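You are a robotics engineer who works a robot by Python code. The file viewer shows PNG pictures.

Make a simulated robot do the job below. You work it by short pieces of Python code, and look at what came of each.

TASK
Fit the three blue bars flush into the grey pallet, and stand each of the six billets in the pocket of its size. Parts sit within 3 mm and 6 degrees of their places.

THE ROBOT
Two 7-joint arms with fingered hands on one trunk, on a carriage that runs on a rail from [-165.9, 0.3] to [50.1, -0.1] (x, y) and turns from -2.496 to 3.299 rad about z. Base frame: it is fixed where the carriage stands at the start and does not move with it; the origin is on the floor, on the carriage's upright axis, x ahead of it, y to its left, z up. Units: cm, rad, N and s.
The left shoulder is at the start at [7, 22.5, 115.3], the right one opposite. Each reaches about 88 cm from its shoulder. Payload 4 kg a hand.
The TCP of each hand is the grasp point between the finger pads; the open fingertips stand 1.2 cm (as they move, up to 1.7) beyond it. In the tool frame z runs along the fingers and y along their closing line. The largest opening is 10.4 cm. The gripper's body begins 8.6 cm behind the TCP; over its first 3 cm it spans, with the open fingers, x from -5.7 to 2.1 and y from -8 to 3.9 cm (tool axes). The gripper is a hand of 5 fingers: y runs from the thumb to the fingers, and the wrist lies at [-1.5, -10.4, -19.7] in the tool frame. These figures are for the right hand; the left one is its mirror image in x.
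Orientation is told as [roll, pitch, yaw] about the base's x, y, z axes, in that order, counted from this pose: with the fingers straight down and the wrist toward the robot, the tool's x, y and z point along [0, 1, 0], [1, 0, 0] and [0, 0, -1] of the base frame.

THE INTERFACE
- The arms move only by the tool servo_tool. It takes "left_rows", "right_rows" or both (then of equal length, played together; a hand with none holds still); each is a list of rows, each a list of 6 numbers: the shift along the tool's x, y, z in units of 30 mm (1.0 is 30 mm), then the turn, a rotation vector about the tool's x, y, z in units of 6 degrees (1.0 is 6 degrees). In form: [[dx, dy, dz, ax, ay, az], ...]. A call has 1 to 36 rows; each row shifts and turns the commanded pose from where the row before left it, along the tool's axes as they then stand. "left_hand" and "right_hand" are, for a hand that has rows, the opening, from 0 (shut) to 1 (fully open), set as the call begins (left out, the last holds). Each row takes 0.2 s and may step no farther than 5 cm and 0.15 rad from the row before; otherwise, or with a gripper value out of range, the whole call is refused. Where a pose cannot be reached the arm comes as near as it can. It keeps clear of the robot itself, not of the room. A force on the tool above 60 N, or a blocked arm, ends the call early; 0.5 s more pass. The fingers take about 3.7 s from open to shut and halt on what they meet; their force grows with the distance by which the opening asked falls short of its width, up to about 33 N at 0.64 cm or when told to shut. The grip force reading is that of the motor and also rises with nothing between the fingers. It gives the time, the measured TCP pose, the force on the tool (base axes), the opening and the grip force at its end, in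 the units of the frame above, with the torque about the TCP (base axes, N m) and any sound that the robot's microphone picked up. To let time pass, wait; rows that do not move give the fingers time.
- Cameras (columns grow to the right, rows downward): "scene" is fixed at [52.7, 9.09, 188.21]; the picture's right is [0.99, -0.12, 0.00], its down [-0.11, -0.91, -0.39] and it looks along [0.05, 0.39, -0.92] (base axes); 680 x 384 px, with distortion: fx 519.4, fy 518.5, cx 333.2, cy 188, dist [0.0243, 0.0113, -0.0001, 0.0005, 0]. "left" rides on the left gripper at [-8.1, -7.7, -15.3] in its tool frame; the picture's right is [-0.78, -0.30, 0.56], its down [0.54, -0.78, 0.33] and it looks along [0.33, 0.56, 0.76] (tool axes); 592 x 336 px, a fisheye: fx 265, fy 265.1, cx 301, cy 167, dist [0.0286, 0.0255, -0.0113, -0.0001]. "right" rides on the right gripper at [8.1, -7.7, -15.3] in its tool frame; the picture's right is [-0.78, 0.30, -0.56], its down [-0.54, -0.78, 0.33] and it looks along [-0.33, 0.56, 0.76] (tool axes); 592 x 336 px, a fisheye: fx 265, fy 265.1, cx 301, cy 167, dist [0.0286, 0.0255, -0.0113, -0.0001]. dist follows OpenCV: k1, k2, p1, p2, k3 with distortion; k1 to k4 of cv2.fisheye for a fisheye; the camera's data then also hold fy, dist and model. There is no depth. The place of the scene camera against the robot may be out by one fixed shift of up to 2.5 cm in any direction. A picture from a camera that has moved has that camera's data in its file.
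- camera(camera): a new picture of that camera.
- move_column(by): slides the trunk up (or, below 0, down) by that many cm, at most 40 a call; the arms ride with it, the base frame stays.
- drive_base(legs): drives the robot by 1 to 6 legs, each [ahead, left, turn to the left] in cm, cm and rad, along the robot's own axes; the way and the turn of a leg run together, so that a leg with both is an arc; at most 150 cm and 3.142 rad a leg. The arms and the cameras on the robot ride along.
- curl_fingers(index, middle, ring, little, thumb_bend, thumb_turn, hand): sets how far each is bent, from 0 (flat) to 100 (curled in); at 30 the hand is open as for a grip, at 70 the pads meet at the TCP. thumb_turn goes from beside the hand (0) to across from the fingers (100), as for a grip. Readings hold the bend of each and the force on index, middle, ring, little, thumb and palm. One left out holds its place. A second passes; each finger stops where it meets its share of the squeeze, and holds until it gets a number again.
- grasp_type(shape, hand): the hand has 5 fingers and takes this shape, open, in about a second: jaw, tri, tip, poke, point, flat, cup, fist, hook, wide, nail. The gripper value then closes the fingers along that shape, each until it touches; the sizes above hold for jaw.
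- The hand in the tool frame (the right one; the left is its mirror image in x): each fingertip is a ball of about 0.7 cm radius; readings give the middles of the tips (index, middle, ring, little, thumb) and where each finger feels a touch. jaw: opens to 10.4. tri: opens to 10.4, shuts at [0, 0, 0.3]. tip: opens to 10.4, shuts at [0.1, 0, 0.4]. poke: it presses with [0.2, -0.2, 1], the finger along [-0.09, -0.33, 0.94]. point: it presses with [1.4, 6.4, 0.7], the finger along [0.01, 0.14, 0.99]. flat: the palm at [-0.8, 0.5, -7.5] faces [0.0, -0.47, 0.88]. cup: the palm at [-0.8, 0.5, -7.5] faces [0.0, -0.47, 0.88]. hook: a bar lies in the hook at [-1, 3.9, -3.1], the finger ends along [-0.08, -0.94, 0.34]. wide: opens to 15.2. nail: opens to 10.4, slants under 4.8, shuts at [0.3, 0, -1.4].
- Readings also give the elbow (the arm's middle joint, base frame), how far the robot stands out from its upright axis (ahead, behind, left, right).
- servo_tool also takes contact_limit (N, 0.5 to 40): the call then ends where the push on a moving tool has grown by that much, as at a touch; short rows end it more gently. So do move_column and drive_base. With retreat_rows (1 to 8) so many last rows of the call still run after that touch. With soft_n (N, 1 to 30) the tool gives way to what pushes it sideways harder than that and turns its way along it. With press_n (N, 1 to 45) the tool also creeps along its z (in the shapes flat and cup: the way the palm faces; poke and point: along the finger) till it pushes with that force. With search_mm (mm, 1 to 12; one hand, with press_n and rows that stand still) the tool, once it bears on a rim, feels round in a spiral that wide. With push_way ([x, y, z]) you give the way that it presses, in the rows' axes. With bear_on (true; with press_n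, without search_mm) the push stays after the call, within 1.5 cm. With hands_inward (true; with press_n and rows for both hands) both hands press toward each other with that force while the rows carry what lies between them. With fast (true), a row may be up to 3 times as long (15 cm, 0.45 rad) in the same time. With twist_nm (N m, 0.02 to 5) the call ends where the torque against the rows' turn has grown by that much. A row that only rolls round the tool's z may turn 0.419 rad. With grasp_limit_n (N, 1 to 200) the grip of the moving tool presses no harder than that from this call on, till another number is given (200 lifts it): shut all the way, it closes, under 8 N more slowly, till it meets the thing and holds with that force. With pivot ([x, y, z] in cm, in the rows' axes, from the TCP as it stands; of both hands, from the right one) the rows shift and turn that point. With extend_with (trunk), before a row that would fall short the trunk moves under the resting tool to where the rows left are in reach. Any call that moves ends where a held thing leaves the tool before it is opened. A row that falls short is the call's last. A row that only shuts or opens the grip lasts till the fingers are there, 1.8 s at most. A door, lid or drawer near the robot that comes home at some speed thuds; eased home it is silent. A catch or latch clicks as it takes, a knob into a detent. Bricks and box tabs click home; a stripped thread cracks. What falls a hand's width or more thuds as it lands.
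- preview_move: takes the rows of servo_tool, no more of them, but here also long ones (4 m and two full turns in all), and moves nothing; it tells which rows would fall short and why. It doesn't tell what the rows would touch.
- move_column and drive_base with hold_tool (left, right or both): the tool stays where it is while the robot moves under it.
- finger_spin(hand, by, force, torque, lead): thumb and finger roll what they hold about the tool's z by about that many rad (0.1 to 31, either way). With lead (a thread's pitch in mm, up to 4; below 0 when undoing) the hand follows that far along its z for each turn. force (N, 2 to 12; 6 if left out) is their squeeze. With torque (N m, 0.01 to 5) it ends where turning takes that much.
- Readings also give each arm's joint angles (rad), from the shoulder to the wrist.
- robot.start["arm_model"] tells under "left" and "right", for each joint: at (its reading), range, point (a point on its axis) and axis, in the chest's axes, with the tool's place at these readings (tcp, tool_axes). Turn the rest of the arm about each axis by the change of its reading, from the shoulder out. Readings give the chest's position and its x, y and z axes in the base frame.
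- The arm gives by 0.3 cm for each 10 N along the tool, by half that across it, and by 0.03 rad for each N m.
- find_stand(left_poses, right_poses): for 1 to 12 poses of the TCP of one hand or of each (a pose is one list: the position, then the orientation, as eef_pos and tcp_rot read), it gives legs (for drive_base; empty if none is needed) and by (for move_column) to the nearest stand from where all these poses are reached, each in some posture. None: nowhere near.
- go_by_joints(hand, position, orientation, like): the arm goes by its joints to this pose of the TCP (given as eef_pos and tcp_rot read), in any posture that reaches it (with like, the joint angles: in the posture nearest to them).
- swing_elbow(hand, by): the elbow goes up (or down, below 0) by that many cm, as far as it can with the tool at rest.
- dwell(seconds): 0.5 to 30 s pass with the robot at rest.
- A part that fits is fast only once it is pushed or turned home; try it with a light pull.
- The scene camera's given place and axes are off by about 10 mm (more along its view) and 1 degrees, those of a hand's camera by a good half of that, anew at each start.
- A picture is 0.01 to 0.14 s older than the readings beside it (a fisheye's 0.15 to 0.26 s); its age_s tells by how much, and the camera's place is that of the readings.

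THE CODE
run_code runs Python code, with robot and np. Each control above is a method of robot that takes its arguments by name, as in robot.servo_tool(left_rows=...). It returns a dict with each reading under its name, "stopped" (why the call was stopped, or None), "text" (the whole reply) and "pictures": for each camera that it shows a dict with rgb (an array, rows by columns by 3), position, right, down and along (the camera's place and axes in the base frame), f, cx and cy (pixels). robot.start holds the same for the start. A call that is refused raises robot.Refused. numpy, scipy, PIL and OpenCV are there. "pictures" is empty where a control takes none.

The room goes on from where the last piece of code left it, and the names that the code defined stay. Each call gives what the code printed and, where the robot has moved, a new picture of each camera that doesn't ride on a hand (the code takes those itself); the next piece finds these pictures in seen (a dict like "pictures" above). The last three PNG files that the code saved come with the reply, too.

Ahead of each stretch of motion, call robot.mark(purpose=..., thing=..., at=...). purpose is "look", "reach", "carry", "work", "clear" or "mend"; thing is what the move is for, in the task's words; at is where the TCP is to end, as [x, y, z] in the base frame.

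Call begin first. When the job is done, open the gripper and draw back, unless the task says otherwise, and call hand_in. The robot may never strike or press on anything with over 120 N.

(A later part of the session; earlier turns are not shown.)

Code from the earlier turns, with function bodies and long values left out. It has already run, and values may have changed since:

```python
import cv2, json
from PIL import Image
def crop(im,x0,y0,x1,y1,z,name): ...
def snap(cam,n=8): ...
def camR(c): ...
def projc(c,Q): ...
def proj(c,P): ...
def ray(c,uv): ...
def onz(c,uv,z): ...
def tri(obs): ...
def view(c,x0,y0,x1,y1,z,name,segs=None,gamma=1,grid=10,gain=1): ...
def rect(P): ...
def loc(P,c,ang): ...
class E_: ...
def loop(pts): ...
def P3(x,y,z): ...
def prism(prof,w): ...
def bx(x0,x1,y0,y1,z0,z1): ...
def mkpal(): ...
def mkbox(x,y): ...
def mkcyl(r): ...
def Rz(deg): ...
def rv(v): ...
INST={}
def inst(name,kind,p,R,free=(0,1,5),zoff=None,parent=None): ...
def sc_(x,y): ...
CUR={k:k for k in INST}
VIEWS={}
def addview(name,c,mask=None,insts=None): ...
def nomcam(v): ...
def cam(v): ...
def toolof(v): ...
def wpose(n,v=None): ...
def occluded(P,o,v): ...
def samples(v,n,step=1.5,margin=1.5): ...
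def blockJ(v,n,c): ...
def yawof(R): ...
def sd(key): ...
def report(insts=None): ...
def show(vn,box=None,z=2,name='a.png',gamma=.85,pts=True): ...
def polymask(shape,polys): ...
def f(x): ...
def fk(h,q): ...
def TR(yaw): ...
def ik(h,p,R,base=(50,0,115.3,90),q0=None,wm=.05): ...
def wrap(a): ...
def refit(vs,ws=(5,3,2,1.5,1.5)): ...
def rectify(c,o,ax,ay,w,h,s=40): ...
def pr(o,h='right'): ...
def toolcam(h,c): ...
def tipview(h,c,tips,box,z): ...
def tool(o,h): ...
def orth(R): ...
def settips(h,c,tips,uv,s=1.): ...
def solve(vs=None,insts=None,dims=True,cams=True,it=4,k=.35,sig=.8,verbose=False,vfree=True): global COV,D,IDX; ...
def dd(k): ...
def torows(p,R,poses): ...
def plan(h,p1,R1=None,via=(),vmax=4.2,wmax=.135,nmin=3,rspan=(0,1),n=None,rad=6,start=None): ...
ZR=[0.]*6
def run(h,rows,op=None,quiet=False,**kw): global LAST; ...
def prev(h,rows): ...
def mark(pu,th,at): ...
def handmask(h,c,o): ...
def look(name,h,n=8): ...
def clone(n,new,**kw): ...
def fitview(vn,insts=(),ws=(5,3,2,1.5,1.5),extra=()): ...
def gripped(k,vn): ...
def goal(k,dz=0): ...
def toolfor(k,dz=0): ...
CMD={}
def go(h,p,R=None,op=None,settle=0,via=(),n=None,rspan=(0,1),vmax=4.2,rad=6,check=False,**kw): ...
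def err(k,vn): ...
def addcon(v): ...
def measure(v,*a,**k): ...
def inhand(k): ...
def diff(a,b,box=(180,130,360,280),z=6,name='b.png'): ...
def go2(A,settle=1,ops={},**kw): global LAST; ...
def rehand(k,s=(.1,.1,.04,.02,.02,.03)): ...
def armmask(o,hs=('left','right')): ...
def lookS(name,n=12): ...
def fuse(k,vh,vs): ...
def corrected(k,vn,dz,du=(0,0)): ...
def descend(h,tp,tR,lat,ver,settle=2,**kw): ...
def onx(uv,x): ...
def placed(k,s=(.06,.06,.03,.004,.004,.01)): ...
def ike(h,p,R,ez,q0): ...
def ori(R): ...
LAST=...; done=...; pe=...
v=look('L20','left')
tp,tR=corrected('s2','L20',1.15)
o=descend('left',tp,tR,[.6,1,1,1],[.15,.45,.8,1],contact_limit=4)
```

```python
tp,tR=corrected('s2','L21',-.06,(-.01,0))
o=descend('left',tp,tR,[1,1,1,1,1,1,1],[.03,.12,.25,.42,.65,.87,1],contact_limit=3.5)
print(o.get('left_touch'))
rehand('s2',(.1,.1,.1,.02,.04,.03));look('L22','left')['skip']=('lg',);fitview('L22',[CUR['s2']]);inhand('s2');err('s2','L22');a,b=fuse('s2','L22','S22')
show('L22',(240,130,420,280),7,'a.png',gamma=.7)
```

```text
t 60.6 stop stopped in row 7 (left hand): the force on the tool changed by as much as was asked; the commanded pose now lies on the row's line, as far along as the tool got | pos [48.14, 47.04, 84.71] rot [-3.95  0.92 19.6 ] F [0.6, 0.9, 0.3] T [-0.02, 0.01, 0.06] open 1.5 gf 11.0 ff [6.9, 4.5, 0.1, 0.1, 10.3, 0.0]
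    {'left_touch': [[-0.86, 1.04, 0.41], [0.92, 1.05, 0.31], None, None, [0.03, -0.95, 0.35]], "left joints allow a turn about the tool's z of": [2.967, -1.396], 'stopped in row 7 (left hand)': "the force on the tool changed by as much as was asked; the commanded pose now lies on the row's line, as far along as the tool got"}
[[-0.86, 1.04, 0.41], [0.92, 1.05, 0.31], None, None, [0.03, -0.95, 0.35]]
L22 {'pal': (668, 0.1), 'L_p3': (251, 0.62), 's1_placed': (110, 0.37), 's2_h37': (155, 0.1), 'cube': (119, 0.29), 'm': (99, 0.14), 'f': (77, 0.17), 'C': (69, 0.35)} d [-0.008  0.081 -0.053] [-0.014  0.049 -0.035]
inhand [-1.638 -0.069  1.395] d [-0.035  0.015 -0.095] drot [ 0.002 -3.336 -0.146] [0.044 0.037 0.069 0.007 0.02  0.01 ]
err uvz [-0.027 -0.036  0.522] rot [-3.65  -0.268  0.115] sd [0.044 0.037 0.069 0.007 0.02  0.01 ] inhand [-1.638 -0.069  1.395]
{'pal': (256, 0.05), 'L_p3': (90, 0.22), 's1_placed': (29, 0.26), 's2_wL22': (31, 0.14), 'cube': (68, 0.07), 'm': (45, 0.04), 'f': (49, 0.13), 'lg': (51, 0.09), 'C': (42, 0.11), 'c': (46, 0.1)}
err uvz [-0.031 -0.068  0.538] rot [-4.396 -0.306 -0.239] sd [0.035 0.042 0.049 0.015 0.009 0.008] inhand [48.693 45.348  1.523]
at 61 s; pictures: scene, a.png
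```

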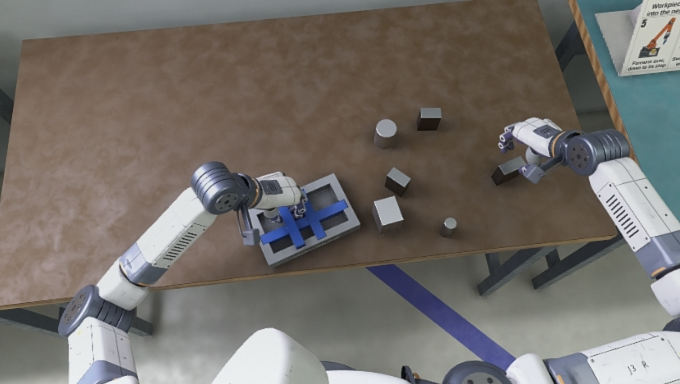

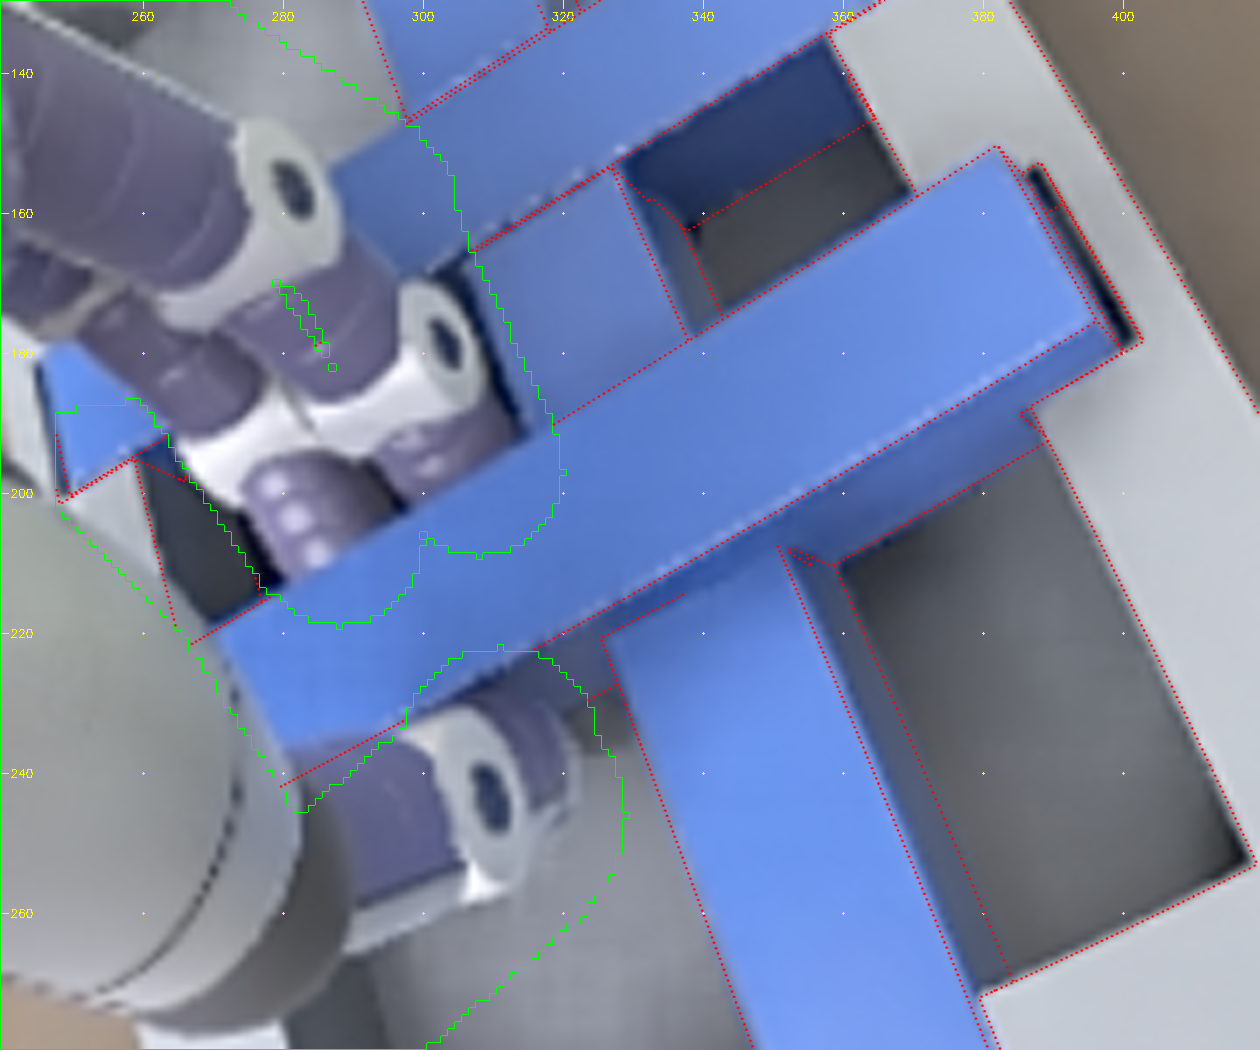

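```python
for k in('L','s1'):
    I=clone(CUR[k],k+'_p22');g,S=goal(k);I['prior']=(g-[0,0,dd('zt')+.04],S,[.06,.06,.03,.01,.005,.01])
VIEWS['L22']['insts']=list(CUR.values());fitview('L22',[CUR['s2'],CUR['L'],CUR['s1']],ws=(2,1.5));err('L','L22');err('s1','L22');err('s2','L22');VIEWS['S22']['obs']={}
Rp=wpose('pal')[1];CMD['left']=toolof(VIEWS['L22']);p0,R0_=CMD['left']
o=descend('left',p0+Rp@[.04,.10,0],rv(Rp@np.radians([1.5,0,0.1]))@R0_,[.5,1],[.5,1],contact_limit=4)
rehand('s2',(.1,.1,.1,.02,.04,.03));look('L23','left')['skip']=('lg',);fitview('L23',[CUR['s2']]);inhand('s2');err('s2','L23');a,b=fuse('s2','L23','S23')
show('L23',(240,130,420,280),7,'a.png',gamma=.7,pts=False)
```

```text
L22 {'pal': (674, 0.08), 'L_p22': (226, 0.11), 's1_p22': (96, 0.17), 's2_h37': (153, 0.11), 'cube': (119, 0.31), 'm': (99, 0.13), 'f': (77, 0.17), 'C': (69, 0.36)} d [ 0.007  0.085 -0.047] [ 0.002  0.031 -0.046]
err uvz [-0.027 -0.02  -0.044] rot [-0.01  -0.052  0.011] sd [0.025 0.02  0.027 0.007 0.004 0.002] inhand [51.689 45.343  0.941]
err uvz [ 0.01  -0.016 -0.039] rot [-0.047 -0.047 -0.051] sd [0.024 0.03  0.027 0.008 0.005 0.006] inhand [53.132 46.889  0.947]
err uvz [-0.025 -0.042  0.513] rot [-3.646 -0.292  0.121] sd [0.044 0.037 0.069 0.007 0.02  0.01 ] inhand [-1.638 -0.068  1.395]
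t 61.6 stop None | pos [48.15, 47.08, 84.67] rot [-2.46  0.92 19.6 ] F [0.7, -0.4, -1.2] T [0.02, -0.03, 0.02] open 1.5 gf 11.1 ff [6.6, 5.4, 0.0, 0.0, 10.5, 0.0]
    {'left_mean force': [0.82, -0.18, -0.48], 'left_touch': [[-0.85, 1.01, 0.39], [0.92, 1.02, 0.27], None, None, [0.02, -0.97, 0.3]], 'right_mean force': [0.1, -0.12, 0.25], "left joints allow a turn about the tool's z of": [2.967, -1.396]}
L23 {'pal': (655, 0.07), 'L_p22': (218, 0.12), 's1_p22': (84, 0.24), 's2_h41': (155, 0.09), 'cube': (139, 0.3), 'm': (95, 0.12), 'f': (77, 0.17), 'C': (68, 0.33)} d [-0.061  0.04  -0.158] [ 0.048 -0.039  0.01 ]
inhand [-1.655 -0.079  1.427] d [-0.018 -0.011  0.031] drot [0.056 1.609 0.055] [0.04  0.038 0.069 0.008 0.019 0.009]
err uvz [-0.041 -0.014  0.409] rot [-0.701 -0.11   0.117] sd [0.04  0.038 0.069 0.008 0.019 0.009] inhand [-1.655 -0.079  1.427]
{'pal': (252, 0.05), 'L_p22': (90, 0.1), 's1_p22': (32, 0.14), 's2_wL23': (39, 0.25), 'cube': (68, 0.07), 'm': (45, 0.04), 'f': (49, 0.13), 'lg': (51, 0.1), 'C': (42, 0.11), 'c': (46, 0.1)}
err uvz [-0.036 -0.004  0.4  ] rot [-0.428 -0.158  0.245] sd [0.033 0.031 0.05  0.015 0.009 0.008] inhand [48.668 45.407  1.386]
at 62 s; pictures: scene, a.png
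```

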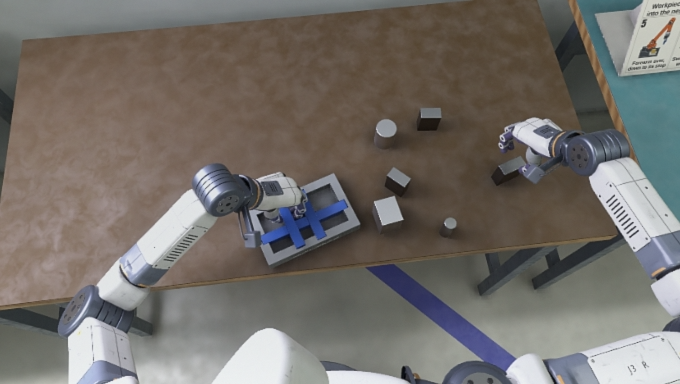

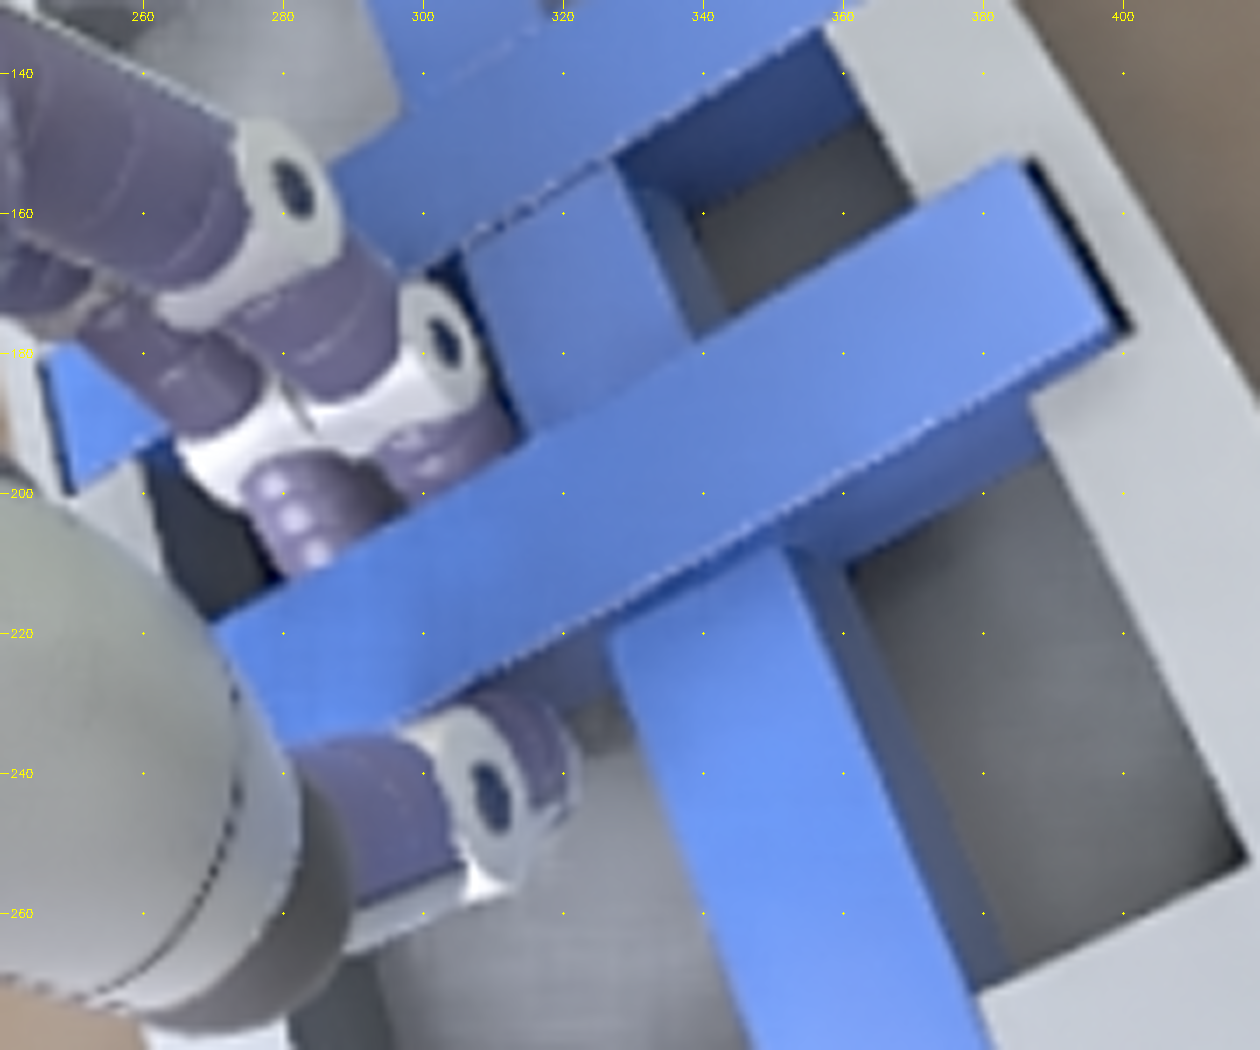

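```python
p0,R0_=CMD['left']
o=descend('left',p0+Rp@[.03,0,-.46],R0_,[.5,1,1],[.35,.75,1],contact_limit=6,settle=1)
rehand('s2',(.1,.1,.1,.02,.04,.03));look('L24','left')['skip']=('lg',);fitview('L24',[CUR['s2']]);a,b=err('s2','L24')
if a[2]<.2:
    mark('clear','second short blue bar',LAST['left_eef_pos'])
    o=run('left',[ZR],op=2.6);placed('s2',(.06,.06,.1,.01,.01,.01));print(o['left_fingertips'])
    look('L25','left')['skip']=('lg',);fitview('L25',[CUR['s2']]);err('s2','L25')
    show('L25',(240,130,420,280),7,'a.png',gamma=.7,pts=False)
```

```text
t 62.6 stop None | pos [48.21, 47.15, 84.57] rot [-2.41  0.52 19.6 ] F [-1.7, -1.6, 3.8] T [0.11, -0.17, 0.03] open 1.5 gf 10.6 ff [6.0, 12.8, 0.1, 0.0, 11.2, 0.1]
    {'left_touch': [[-0.92, 0.96, 0.37], [0.96, 1.04, 0.33], None, None, [-0.06, -0.95, 0.32]], "left joints allow a turn about the tool's z of": [2.967, -1.396]}
L24 {'pal': (797, 0.08), 'L_p22': (205, 0.58), 's1_p22': (97, 0.52), 's2_h43': (143, 0.09), 'cube': (133, 0.29), 'm': (95, 0.14), 'f': (77, 0.14), 'C': (72, 0.33)} d [0.001 0.054 0.021] [ 0.024 -0.091 -0.038]
err uvz [-0.028  0.058  0.185] rot [ 0.658 -0.523  0.308] sd [0.023 0.04  0.07  0.01  0.014 0.007] inhand [-1.628 -0.086  1.446]
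t 64.8 stop None | pos [47.91, 47.15, 84.53] rot [-2.29  0.52 19.77] F [-3.9, -2.0, 0.2] T [0.03, -0.11, 0.04] open 2.51 gf 0.0 ff [0.0, 11.4, 0.0, 0.0, 0.0, 0.0]
    {'left_mean force': [-2.43, -1.38, 0.63], 'left_touch': [None, [0.77, 3.99, -0.34], None, None, None], 'right_mean force': [0.11, 0.05, 0.0], "left joints allow a turn about the tool's z of": [2.967, -1.396]}
[[-0.93, 1.99, 0.46], [0.89, 1.8, 0.17], [2.55, -0.43, -6.5], [3.68, -0.63, -7.12], [0.02, -2.04, 0.29]]
L25 {'pal': (800, 0.13), 'L_p22': (204, 0.58), 's1_p22': (89, 0.65), 's2_placed': (178, 0.14), 'cube': (132, 0.25), 'm': (95, 0.17), 'f': (77, 0.15), 'C': (73, 0.36)} d [-0.042  0.302 -0.096] [-0.049 -0.109 -0.001]
err uvz [0.013 0.037 0.079] rot [ 0.09  -0.463  0.048] sd [0.032 0.019 0.063 0.008 0.007 0.004] inhand [48.701 45.461  1.065]
at 65 s; pictures: scene, a.png
```

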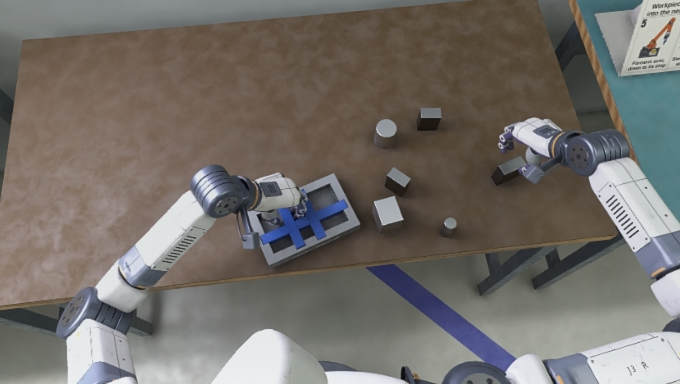

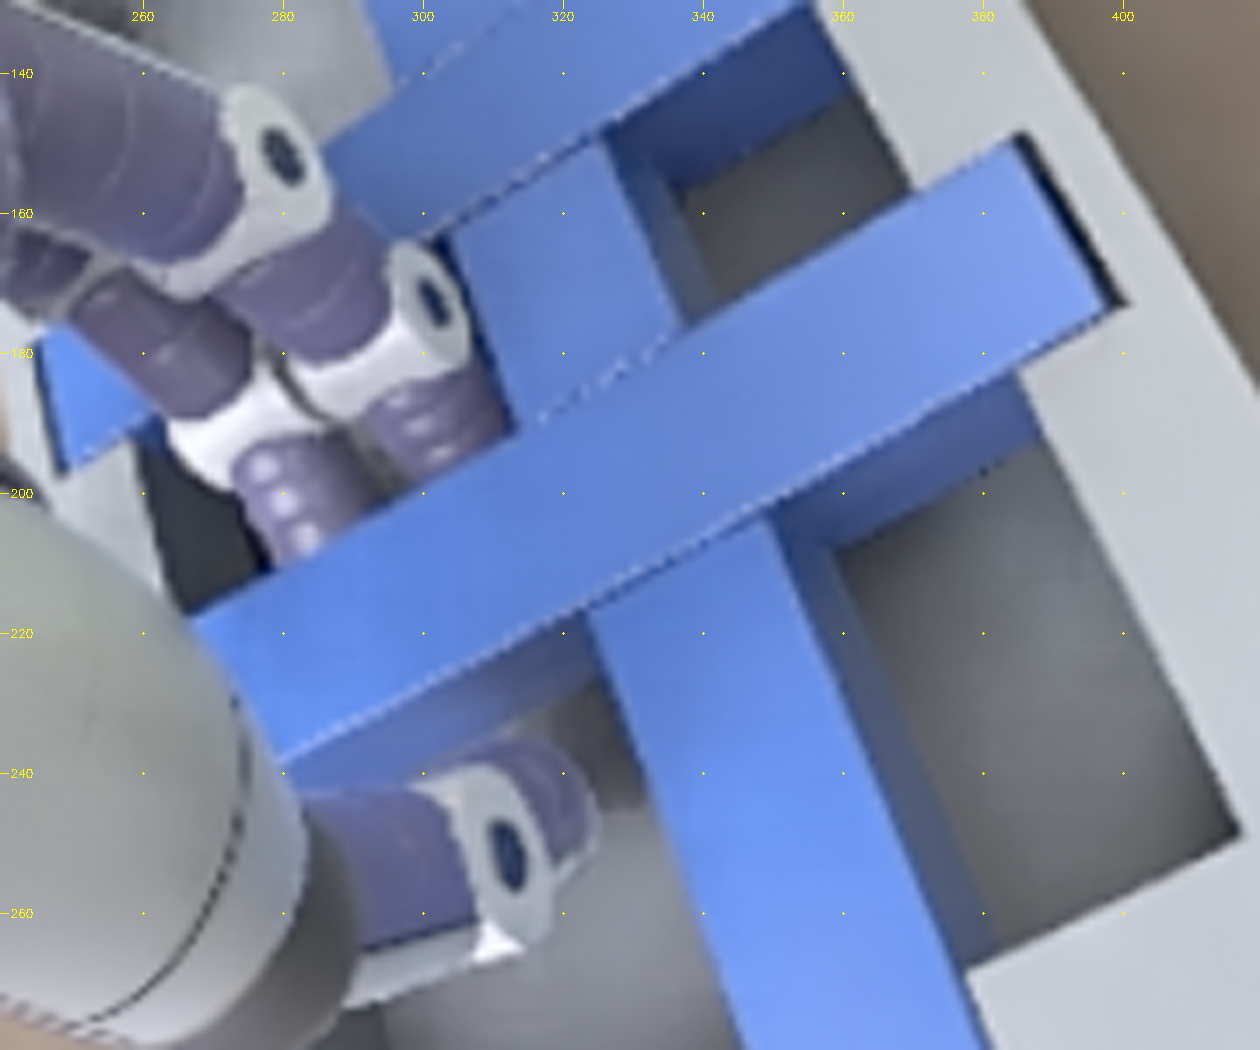

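```python
p0,R0_=CMD['left'];print(p0,toolof(VIEWS['L25'])[0])
piv=p0+R0_@[.89,1.8,.17];Q=rv(Rp@np.radians([0,-6,0]))
tp=piv+Q@(p0-piv)+Rp@[-.15,0,.5]
o=descend('left',tp,Q@R0_,[.4,.8,1],[.25,.6,1],settle=1)
print(o.get('left_touch'),o['left_fingertips'])
look('L26','left')['skip']=('lg',);fitview('L26',[CUR['s2'],CUR['s1'],CUR['L']]);err('s2','L26');err('s1','L26')
show('L26',(240,130,420,280),7,'a.png',gamma=.7,pts=False)
```

```text
[48.231 47.151 84.283] [47.994 47.036 84.527]
t 66.2 stop None | pos [47.97, 47.11, 84.77] rot [-2.12 -5.39 19.88] F [-2.5, -0.8, 1.3] T [0.07, -0.08, 0.01] open 2.72 gf 0.1 ff [0.0, 3.2, 0.0, 0.0, 0.0, 0.0]
    {'left_touch': [None, [0.79, 4.04, 0.11], None, None, None], "left joints allow a turn about the tool's z of": [3.142, -1.571]}
[None, [0.79, 4.04, 0.11], None, None, None] [[-0.93, 1.99, 0.46], [0.95, 2.32, 0.39], [2.55, -0.43, -6.5], [3.68, -0.63, -7.12], [0.02, -2.04, 0.29]]
L26 {'pal': (768, 0.08), 'L_p22': (203, 0.09), 's1_p22': (100, 0.25), 's2_placed': (181, 0.14), 'cube': (120, 0.38), 'm': (93, 0.14), 'f': (67, 0.18), 'C': (74, 0.34)} d [-0.031  0.093 -0.037] [ 0.013 -0.022 -0.047]
err uvz [-0.018  0.044  0.007] rot [ 0.143 -0.489  0.045] sd [0.037 0.021 0.058 0.007 0.007 0.005] inhand [48.67  45.459  0.993]
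err uvz [ 0.038 -0.003 -0.028] rot [-0.214  0.003  0.266] sd [0.034 0.056 0.027 0.008 0.005 0.007] inhand [53.154 46.91   0.958]
at 66 s; pictures: scene, a.png
```

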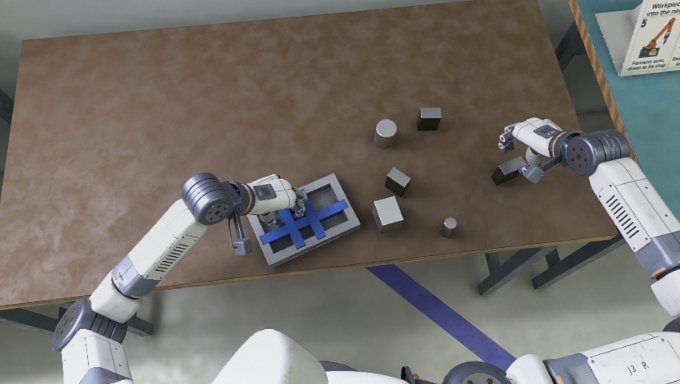

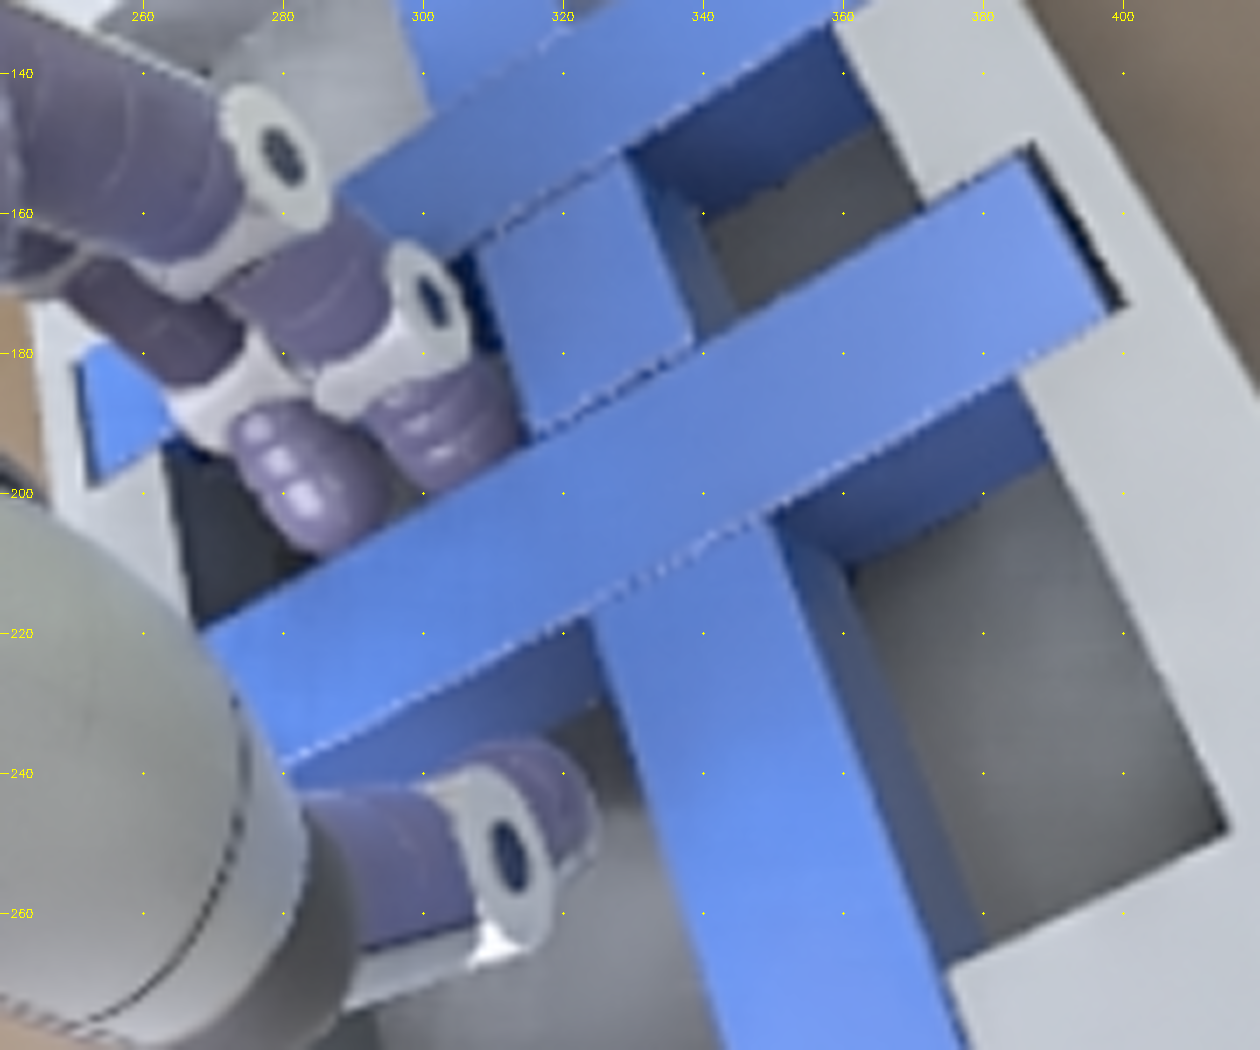

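```python
p0,R0_=CMD['left']
p,R=wpose('lg');cp,cR=toolof(VIEWS['R18']);print(CMD['right'][0]-cp)
gp=p+R@[0,.15,dd('h')-1.25]+(CMD['right'][0]-cp);gR=R@TR(90)
mark('clear','second short blue bar',[25,46,101])
o=descend('left',p0+Rp@[-.15,0,1.6],R0_,[.4,.8,1],[.15,.45,1],settle=0);p0=CMD['left'][0]
mark('reach','long flat billet',gp)
o=go2(dict(left=dict(p1=np.array([25,46,101.]),R1=TR(15),via=[p0+[0,0,6]],rspan=(.1,1),rad=5),right=dict(p1=gp,R1=gR)),settle=0)
look('R27','right');fitview('R27',[]);print(R.T@(toolof(VIEWS['R27'])[0]-p))
o=run('right',[ZR],op=0,grasp_limit_n=15);print(o['right_fingertips'])
look('R28','right');gripped('lg','R28')
for k in('L','s1','s2'):
    I=clone(CUR[k],k+'_p28');g,S=goal(k);I['prior']=(g-[0,0,dd('zt')+.04],S,[.06,.06,.1,.01,.01,.01])
def lookL(name):
    v=look(name,'left');v['insts']=[n for n in v['insts'] if INST[n]['parent'] is None];return v
lookL('L28');s=lookS('S28');s['insts']=VIEWS['L28']['insts'];measure('S28',1.5)
fitview('L28',[CUR[k] for k in('L','s1','s2')],extra=['S28'])
for k in('L','s1','s2'): err(k,'L28')
show('R28',(200,130,380,300),6,'a.png',gamma=.7);show('L28',(270,20,450,200),6,'b.png',pts=False)
```

```text
[-0.051 -0.3    0.017]
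t 67.3 stop None | pos [47.96, 47.16, 86.15] rot [-2.18 -5.04 19.77] F [0.3, -1.3, -0.2] T [0.0, -0.01, 0.01] open 2.56 gf 0.0 ff [0.0, 0.0, 0.0, 0.0, 0.0, 0.0]
    {"left joints allow a turn about the tool's z of": [3.142, -1.396]}
t 69.7 stop None | pos [25.03, 45.85, 101.14] rot [ 0.11  0.11 15.13] F [-0.6, -0.3, -0.2] T [-0.01, -0.01, 0.01] open 2.56 gf 0.0 ff [0.0, 0.0, 0.0, 0.1, 0.0, 0.0]
    {"left joints allow a turn about the tool's z of": [2.618, -3.142], "right joints allow a turn about the tool's z of": [3.142, -2.618]}
   off [ 0.03 -0.15  0.14] [0.081 0.14  0.126] 10
t 69.7 stop None | pos [96.77, 51.76, 86.57] rot [ -0.17   0.06 108.46] F [0.1, -0.2, -0.1] T [-0.02, 0.01, -0.01] open 3.91 gf 0.1 ff [0.0, 0.1, 0.0, 0.0, 0.1, 0.0]
    {"left joints allow a turn about the tool's z of": [2.618, -3.142], "right joints allow a turn about the tool's z of": [3.142, -2.618]}
   off [ 0.304  0.144 -0.007] [ 0.    -0.181 -0.193] 10
R27 {'cube': (41, 0.25), 'm': (70, 0.35), 'f': (117, 0.12), 'lg': (163, 0.15), 'c': (82, 0.82)} d [ 0.114 -0.04   0.061] [ 0.048 -0.07  -0.064]
[0.056 0.113 4.664]
t 71.3 stop None | pos [96.78, 51.73, 86.54] rot [ -0.11   0.17 108.46] F [-0.1, -1.3, 0.2] T [0.01, 0.01, 0.02] open 1.96 gf 15.1 ff [6.4, 6.3, 0.0, 0.1, 13.4, 0.0]
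    {'left_mean force': [-0.16, 0.02, -0.04], 'right_mean force': [0.09, -0.3, 0.2], 'right_touch': [[0.78, 1.25, 0.37], [-0.95, 1.27, 0.42], None, None, [0.0, -1.28, 0.37]], "right joints allow a turn about the tool's z of": [3.142, -2.618]}
[[0.75, 1.76, 0.45], [-0.9, 1.68, 0.45], [-2.53, -0.68, -5.98], [-3.64, -0.78, -6.62], [0.05, -1.78, 0.26]]
R28 {'cube': (35, 0.13), 'm': (60, 0.27), 'f': (115, 0.1), 'lg_gR28': (156, 0.1), 'c': (82, 0.8)} d [-0.013  0.007  0.14 ] [ 0.042 -0.047 -0.025]
moved by [-0.028 -0.027  0.   ] -0.1528012429966168
in hand [ 0.057 -0.056  4.484] [-179.837   -0.041  179.984]
L28 {'pal': (358, 0.08), 'L_p28': (76, 0.08), 's1_p28': (93, 0.15), 's2_p28': (102, 0.12), 'cube': (74, 0.18), 'm': (59, 0.1), 'f': (41, 0.08), 'C': (52, 0.22)} d [ 0.013  0.022 -0.057] [-0.008  0.021  0.004]
err uvz [-0.002  0.013 -0.01 ] rot [-0.061 -0.017 -0.064] sd [0.055 0.028 0.06  0.009 0.008 0.002] inhand [51.703 45.382  0.976]
err uvz [ 0.037 -0.007  0.008] rot [ 0.027 -0.151  0.045] sd [0.034 0.048 0.038 0.007 0.009 0.006] inhand [53.154 46.906  0.994]
err uvz [-0.016  0.005 -0.001] rot [-0.006 -0.34   0.089] sd [0.029 0.049 0.035 0.007 0.008 0.005] inhand [48.684 45.422  0.984]
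at 71 s; pictures: scene, a.png, b.png
```

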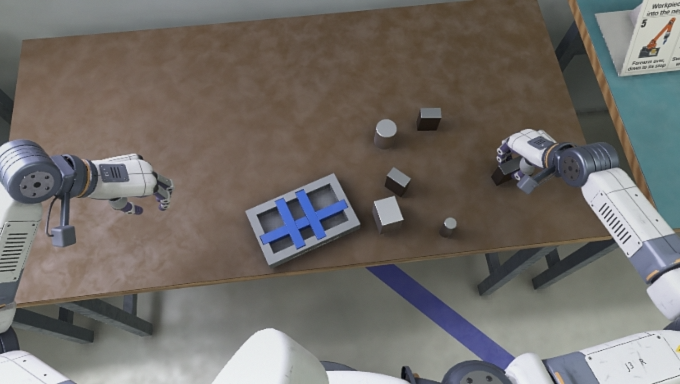

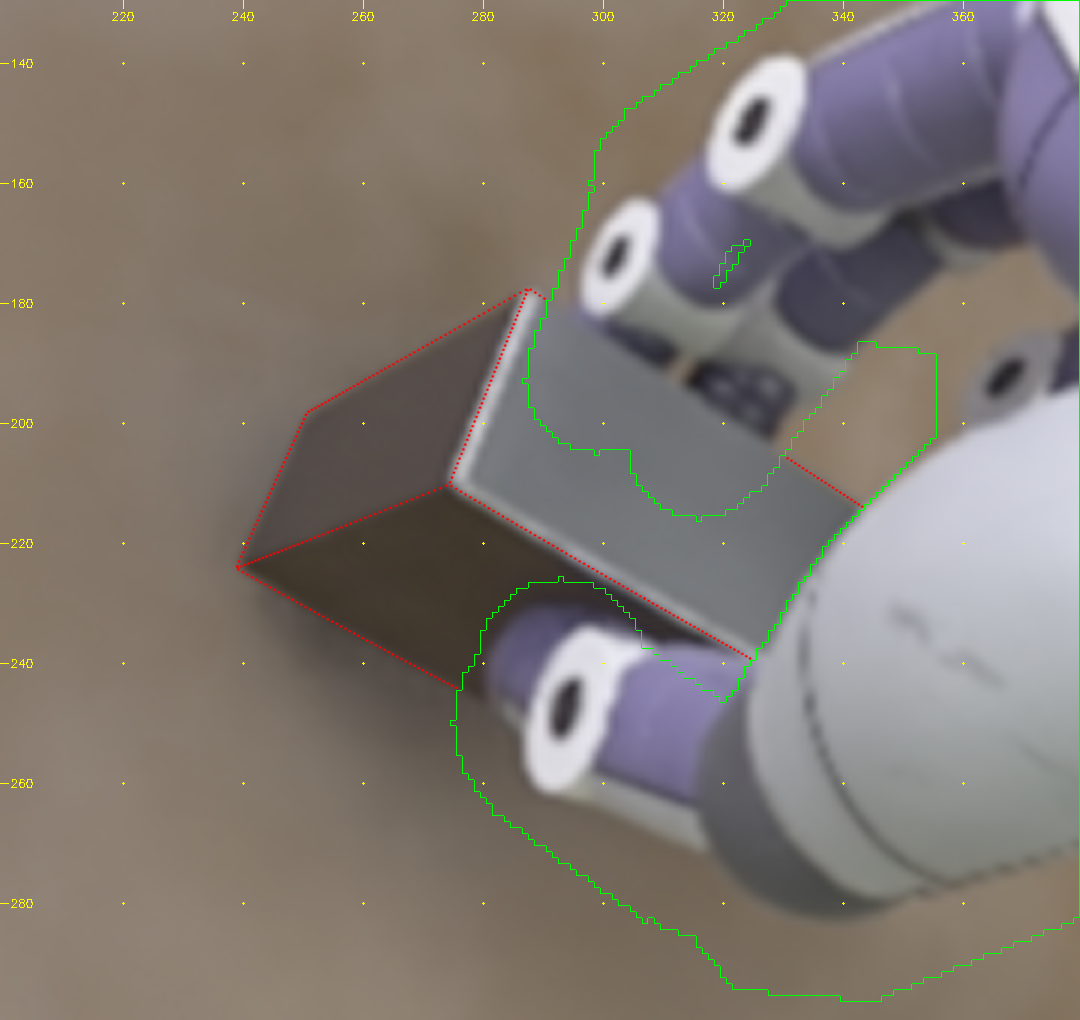

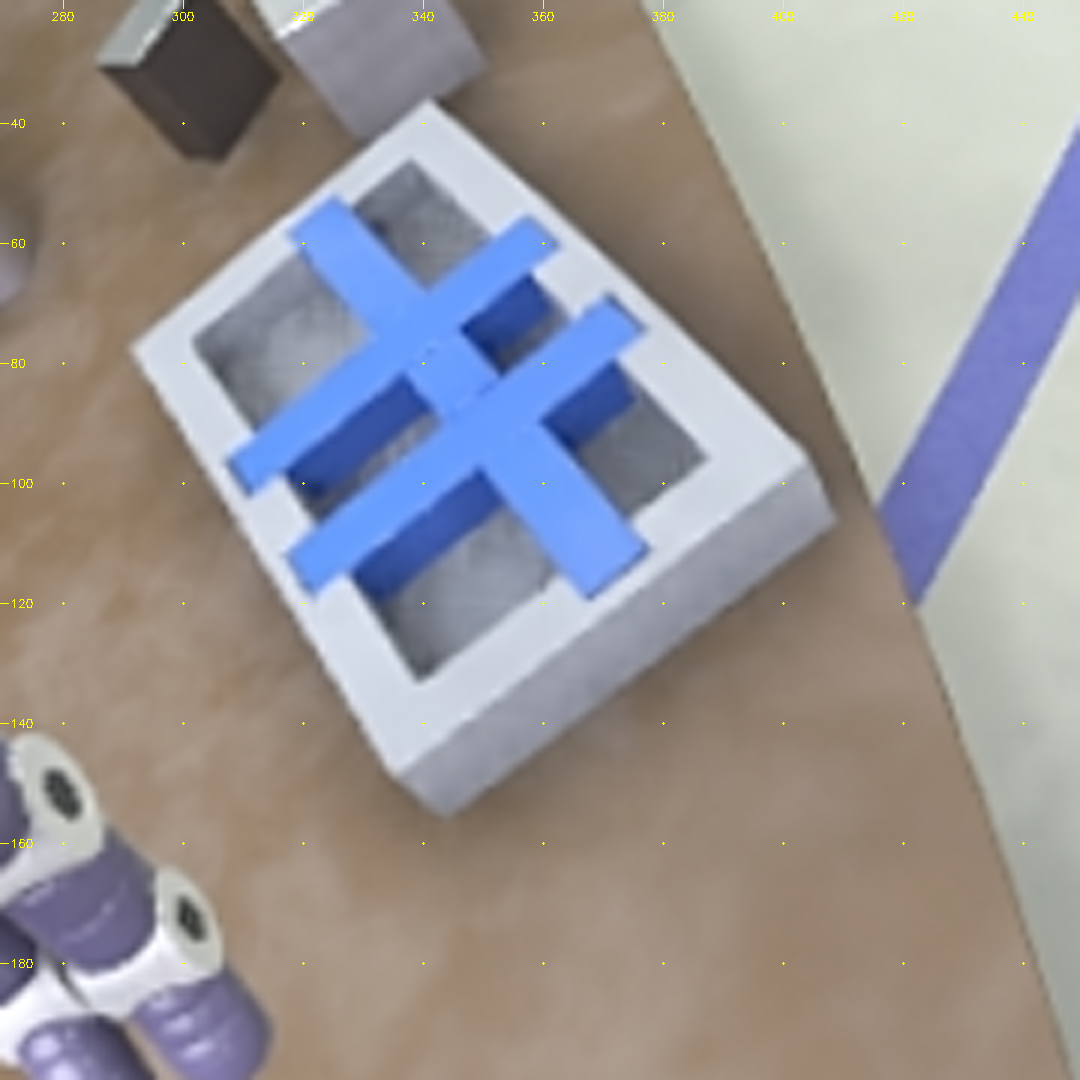

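```python
mark('carry','long flat billet',toolfor('lg')[0])
p0,R0_=CMD['right']
o=go('right',p0+[0,0,1.5],n=3,settle=3);print(o.get('right_touch'),o['right_fingertips'])
rehand('lg',(.3,.4,.1,.08,.05,.05));look('R29','right');fitview('R29',[CUR['lg']],ws=(7,5,3,2,1.5,1.5));inhand('lg')
show('R29',(200,130,380,300),6,'a.png',gamma=.7);diff('R29','R28',(200,130,380,300))
```

```text
t 72.6 stop None | pos [96.74, 51.91, 88.14] rot [ -0.11   0.17 108.46] F [-0.3, 0.1, -6.1] T [0.01, -0.01, -0.01] open 1.84 gf 15.4 ff [6.6, 6.3, 0.1, 0.0, 12.8, 0.0]
    {'left_mean force': [0.15, 0.08, -0.46], 'right_mean force': [0.45, 0.15, -6.22], 'right_touch': [[0.9, 1.18, 0.42], [-0.87, 1.2, 0.47], None, None, [0.01, -1.26, 0.36]], "right joints allow a turn about the tool's z of": [3.142, -2.618]}
   off [0.274 0.294 0.063] [-0.126 -0.163 -0.193] 3
[[0.9, 1.18, 0.42], [-0.87, 1.2, 0.47], None, None, [0.01, -1.26, 0.36]] [[0.9, 1.76, 0.36], [-0.9, 1.68, 0.45], [-2.46, -0.52, -6.51], [-3.74, -0.55, -7.04], [0.05, -1.78, 0.26]]
R29 {'cube': (40, 0.11), 'm': (80, 0.18), 'f': (134, 0.1), 'lg_h50': (145, 0.12), 'C': (7, 0.07), 'c': (84, 0.67)} d [-0.01   0.025  0.181] [-0.019 -0.041 -0.011]
inhand [-0.018 -0.092  4.509] d [-0.075 -0.036  0.025] drot [ 0.242 -1.272 -0.272] [0.04  0.046 0.09  0.005 0.006 0.008]
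at 73 s; pictures: scene, a.png, b.png
```

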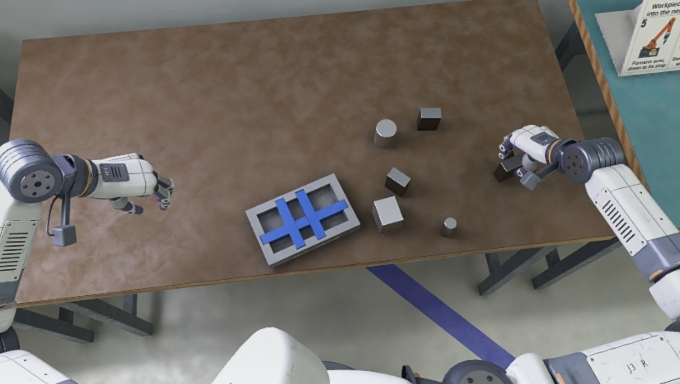

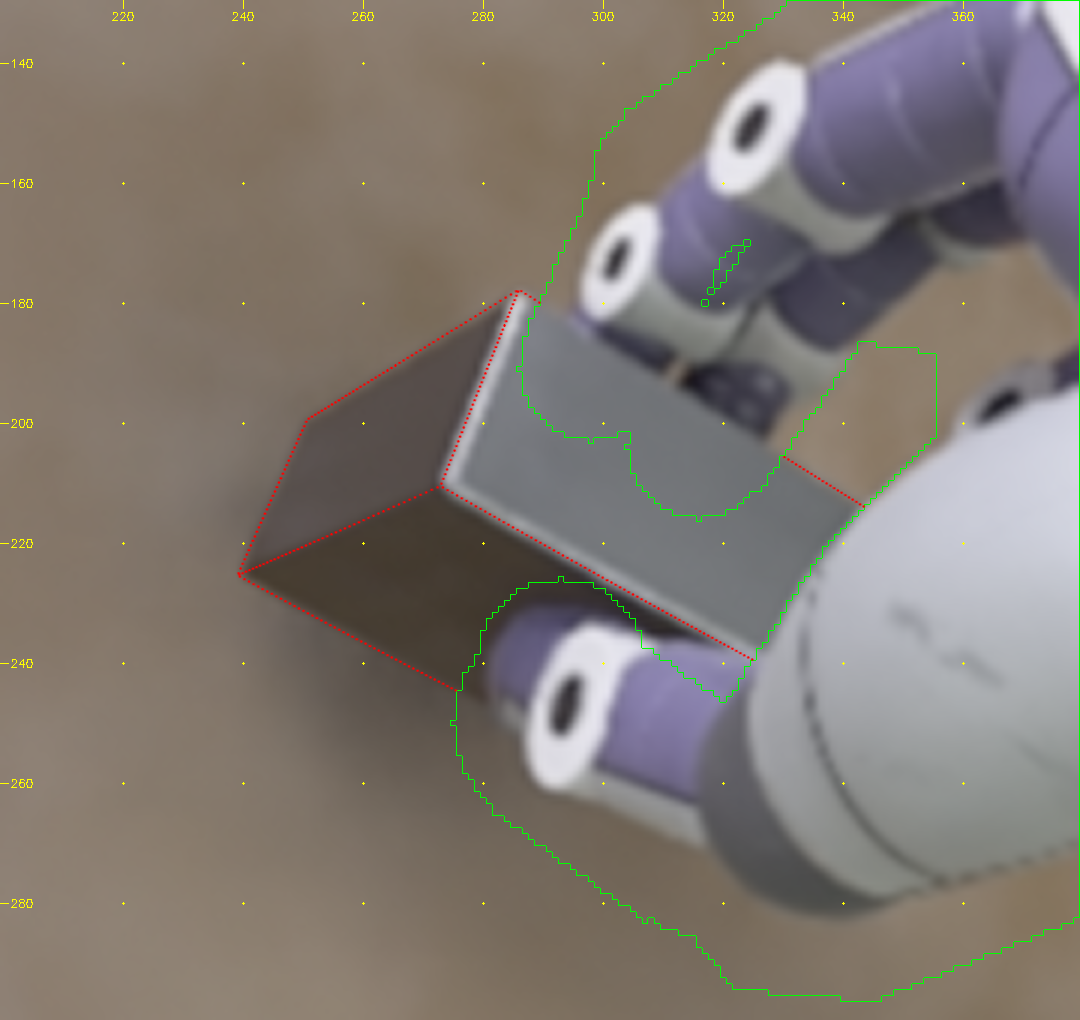

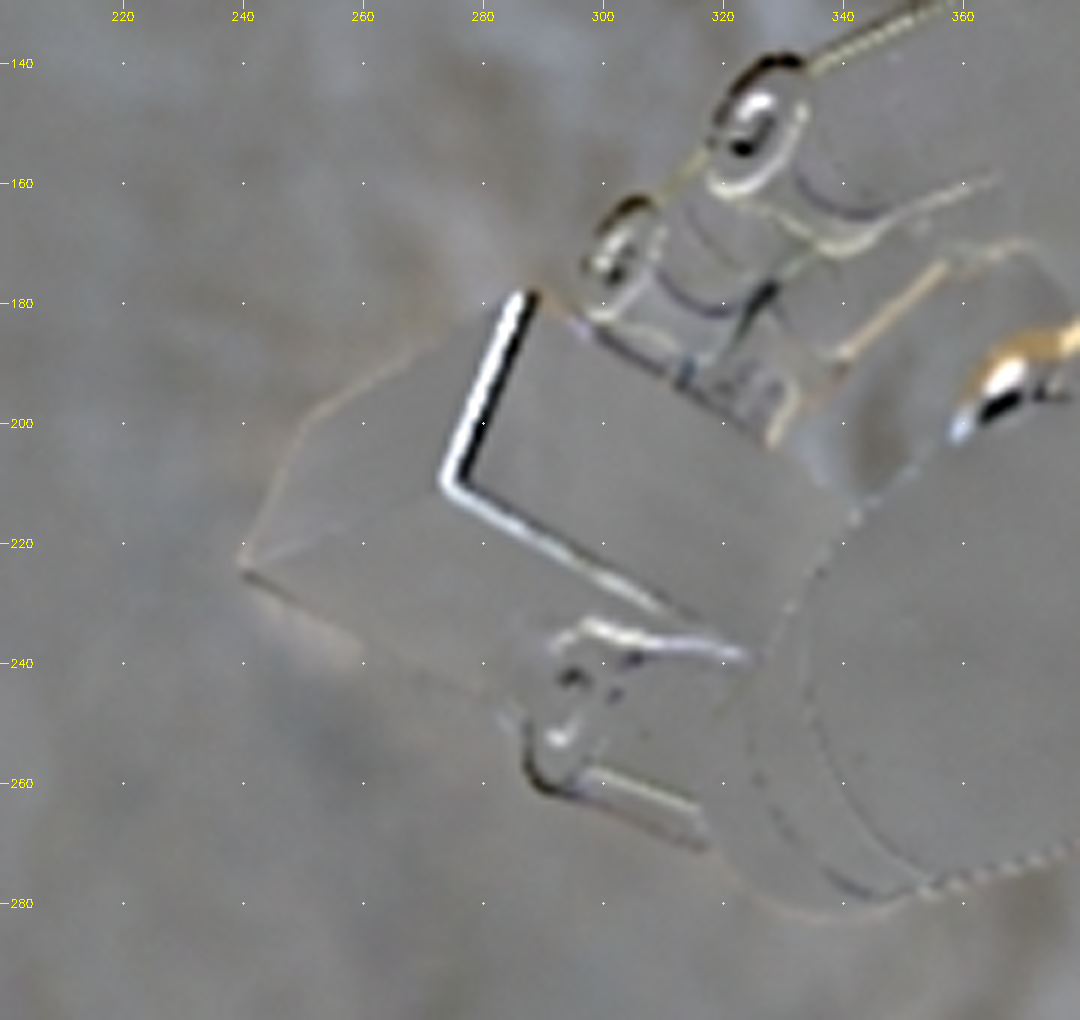

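```python
def armmaskc(c,o,h):
    m=np.zeros(c['rgb'].shape[:2],np.uint8)
    def cap(a,b,r):
        for t in np.linspace(0,1,max(2,int(np.linalg.norm(b-a)/r*3))):
            P=a+(b-a)*t;q=proj(c,P)[0];z=np.linalg.norm(P-c['position'])
            if np.abs(q).max()<3000: cv2.circle(m,(int(q[0]*16),int(q[1]*16)),int(16*r*290/z),1,-1,8,4)
    p,R=tool(o,h);T=lambda x:p+R@np.array(x)
    cap(T([-1.5,-10.4,-19.7]),T([-1.5,-4,-11]),4.3);cap(T([-1.5,-3,-10]),T([-1.5,1,-7]),4)
    t=np.array(o[h+'_fingertips'])
    for i in(0,1): cap(T(t[i]),T(t[i]+[0,1.2,-1.3]),1.1);cap(T(t[i]+[0,1.2,-1.3]),T(t[i]+[0,2.2,-3.5]),1.3);cap(T(t[i]+[0,2,-3.5]),T([t[i][0],2,-8]),1.3)
    cap(T(t[4]),T(t[4]+[0,-1.3,-2]),1.2);cap(T(t[4]+[0,-1.3,-2]),T([0,-3,-8]),1.7)
    return m>0
VN=[30]
def check(k,s=(.15,.15,.06,.03,.03,.04),ws=(5,3,2,1.5),pic=True):
    i=VN[0];VN[0]+=1;vh,vl,vs='R%d'%i,'L%d'%i,'S%d'%i
    rehand(k,s);v=look(vh,'right');fitview(vh,[CUR[k]],ws=ws);inhand(k);err(k,vh)
    hn=CUR[k];p,R=wpose(hn,v);n=k+'_w'+vh
    inst(n,k,p-[0,0,dd('zt')],R,free=INST[hn]['free']);I=INST[n];I['prior']=(I['p'].copy(),R.copy(),[.3,.3,.1,.03,.03,.05]);CUR[k]=n
    v['insts']=list(CUR.values());lookS(vs,6);l=look(vl,'left',6);l['mask']=l['mask']|armmaskc(cam(vl),LAST,'right')
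    fitview(vl,[],ws=(3,2))
    for w in(2,1.5,1.5):
        for x in(vh,vl,vs): measure(x,w)
        st=solve([vh,vl,vs],insts=[n],dims=False,cams=False)
    print({x:st.get(x,{}).get(n) for x in(vh,vl,vs)});r=err(k,vh)
    p,R=wpose(n);tp,tR=toolof(v);INST[hn]['p']=tR.T@(p-tp);INST[hn]['R']=tR.T@R;CUR[k]=hn
    if pic: Image.fromarray(np.hstack([show(vh,(190,120,380,310),4,None,gamma=.7),show(vl,(275,0,427,152),5,None)])).save('a.png')
    return vh,r[0],r[1]
tp,tR=toolfor('lg',2.55);p0=CMD['right'][0]
o=go('right',tp,tR,via=[[p0[0],p0[1],95.3],[tp[0],tp[1],95.3]],vmax=3.6,rad=4,settle=2,check=True);print(o.get('right_touch'))
vh,a,b=check('lg')
```

```text
t 76.5 stop None | pos [58.06, 45.16, 89.86] rot [  1.2   0.  108.4] F [-0.4, 0.6, -5.6] T [0.03, 0.01, 0.01] open 1.83 gf 14.8 ff [6.6, 6.2, 0.1, 0.0, 12.8, 0.0]
    {'left_mean force': [0.15, 0.11, 0.08], 'right_mean force': [0.33, 0.23, -6.58], 'right_touch': [[0.88, 1.19, 0.4], [-0.87, 1.22, 0.44], None, None, [-0.03, -1.35, 0.32]], "right joints allow a turn about the tool's z of": [1.745, -4.014]}
   off [ 0.205  0.096 -0.075] [-0.063 -0.05   0.186] 17
[[0.88, 1.19, 0.4], [-0.87, 1.22, 0.44], None, None, [-0.03, -1.35, 0.32]]
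R30 {'pal': (789, 0.09), 'L_p28': (155, 0.17), 's1_p28': (96, 0.08), 's2_p28': (151, 0.09), 'cube': (80, 0.11), 'm': (23, 0.16), 'lg_h51': (139, 0.17)} d [0.051 0.094 0.089] [-0.06  -0.146 -0.026]
inhand [-0.026 -0.485  4.502] d [-0.008 -0.393 -0.007] drot [ 3.583 -0.224 -0.102] [0.026 0.025 0.058 0.004 0.004 0.007]
err uvz [ 0.204 -0.263  2.456] rot [-3.745 -0.201  0.236] sd [0.026 0.025 0.058 0.004 0.004 0.007] inhand [-0.026 -0.485  4.502]
L30 {'pal': (331, 0.08), 'L_p28': (91, 0.1), 's1_p28': (92, 0.14), 's2_p28': (99, 0.08), 'cube': (15, 0.17), 'f': (40, 0.07), 'lg_wR30': (36, 0.47), 'C': (55, 0.34)} d [ 0.072  0.083 -0.078] [-0.034  0.04   0.031]
{'R30': (136, 0.12), 'L30': (33, 0.34), 'S30': (5, 0.32)}
err uvz [ 0.221 -0.259  2.41 ] rot [-3.935 -0.215  0.243] sd [0.023 0.026 0.053 0.004 0.004 0.007] inhand [58.099 44.783  3.322]
at 77 s; pictures: scene, a.png
```

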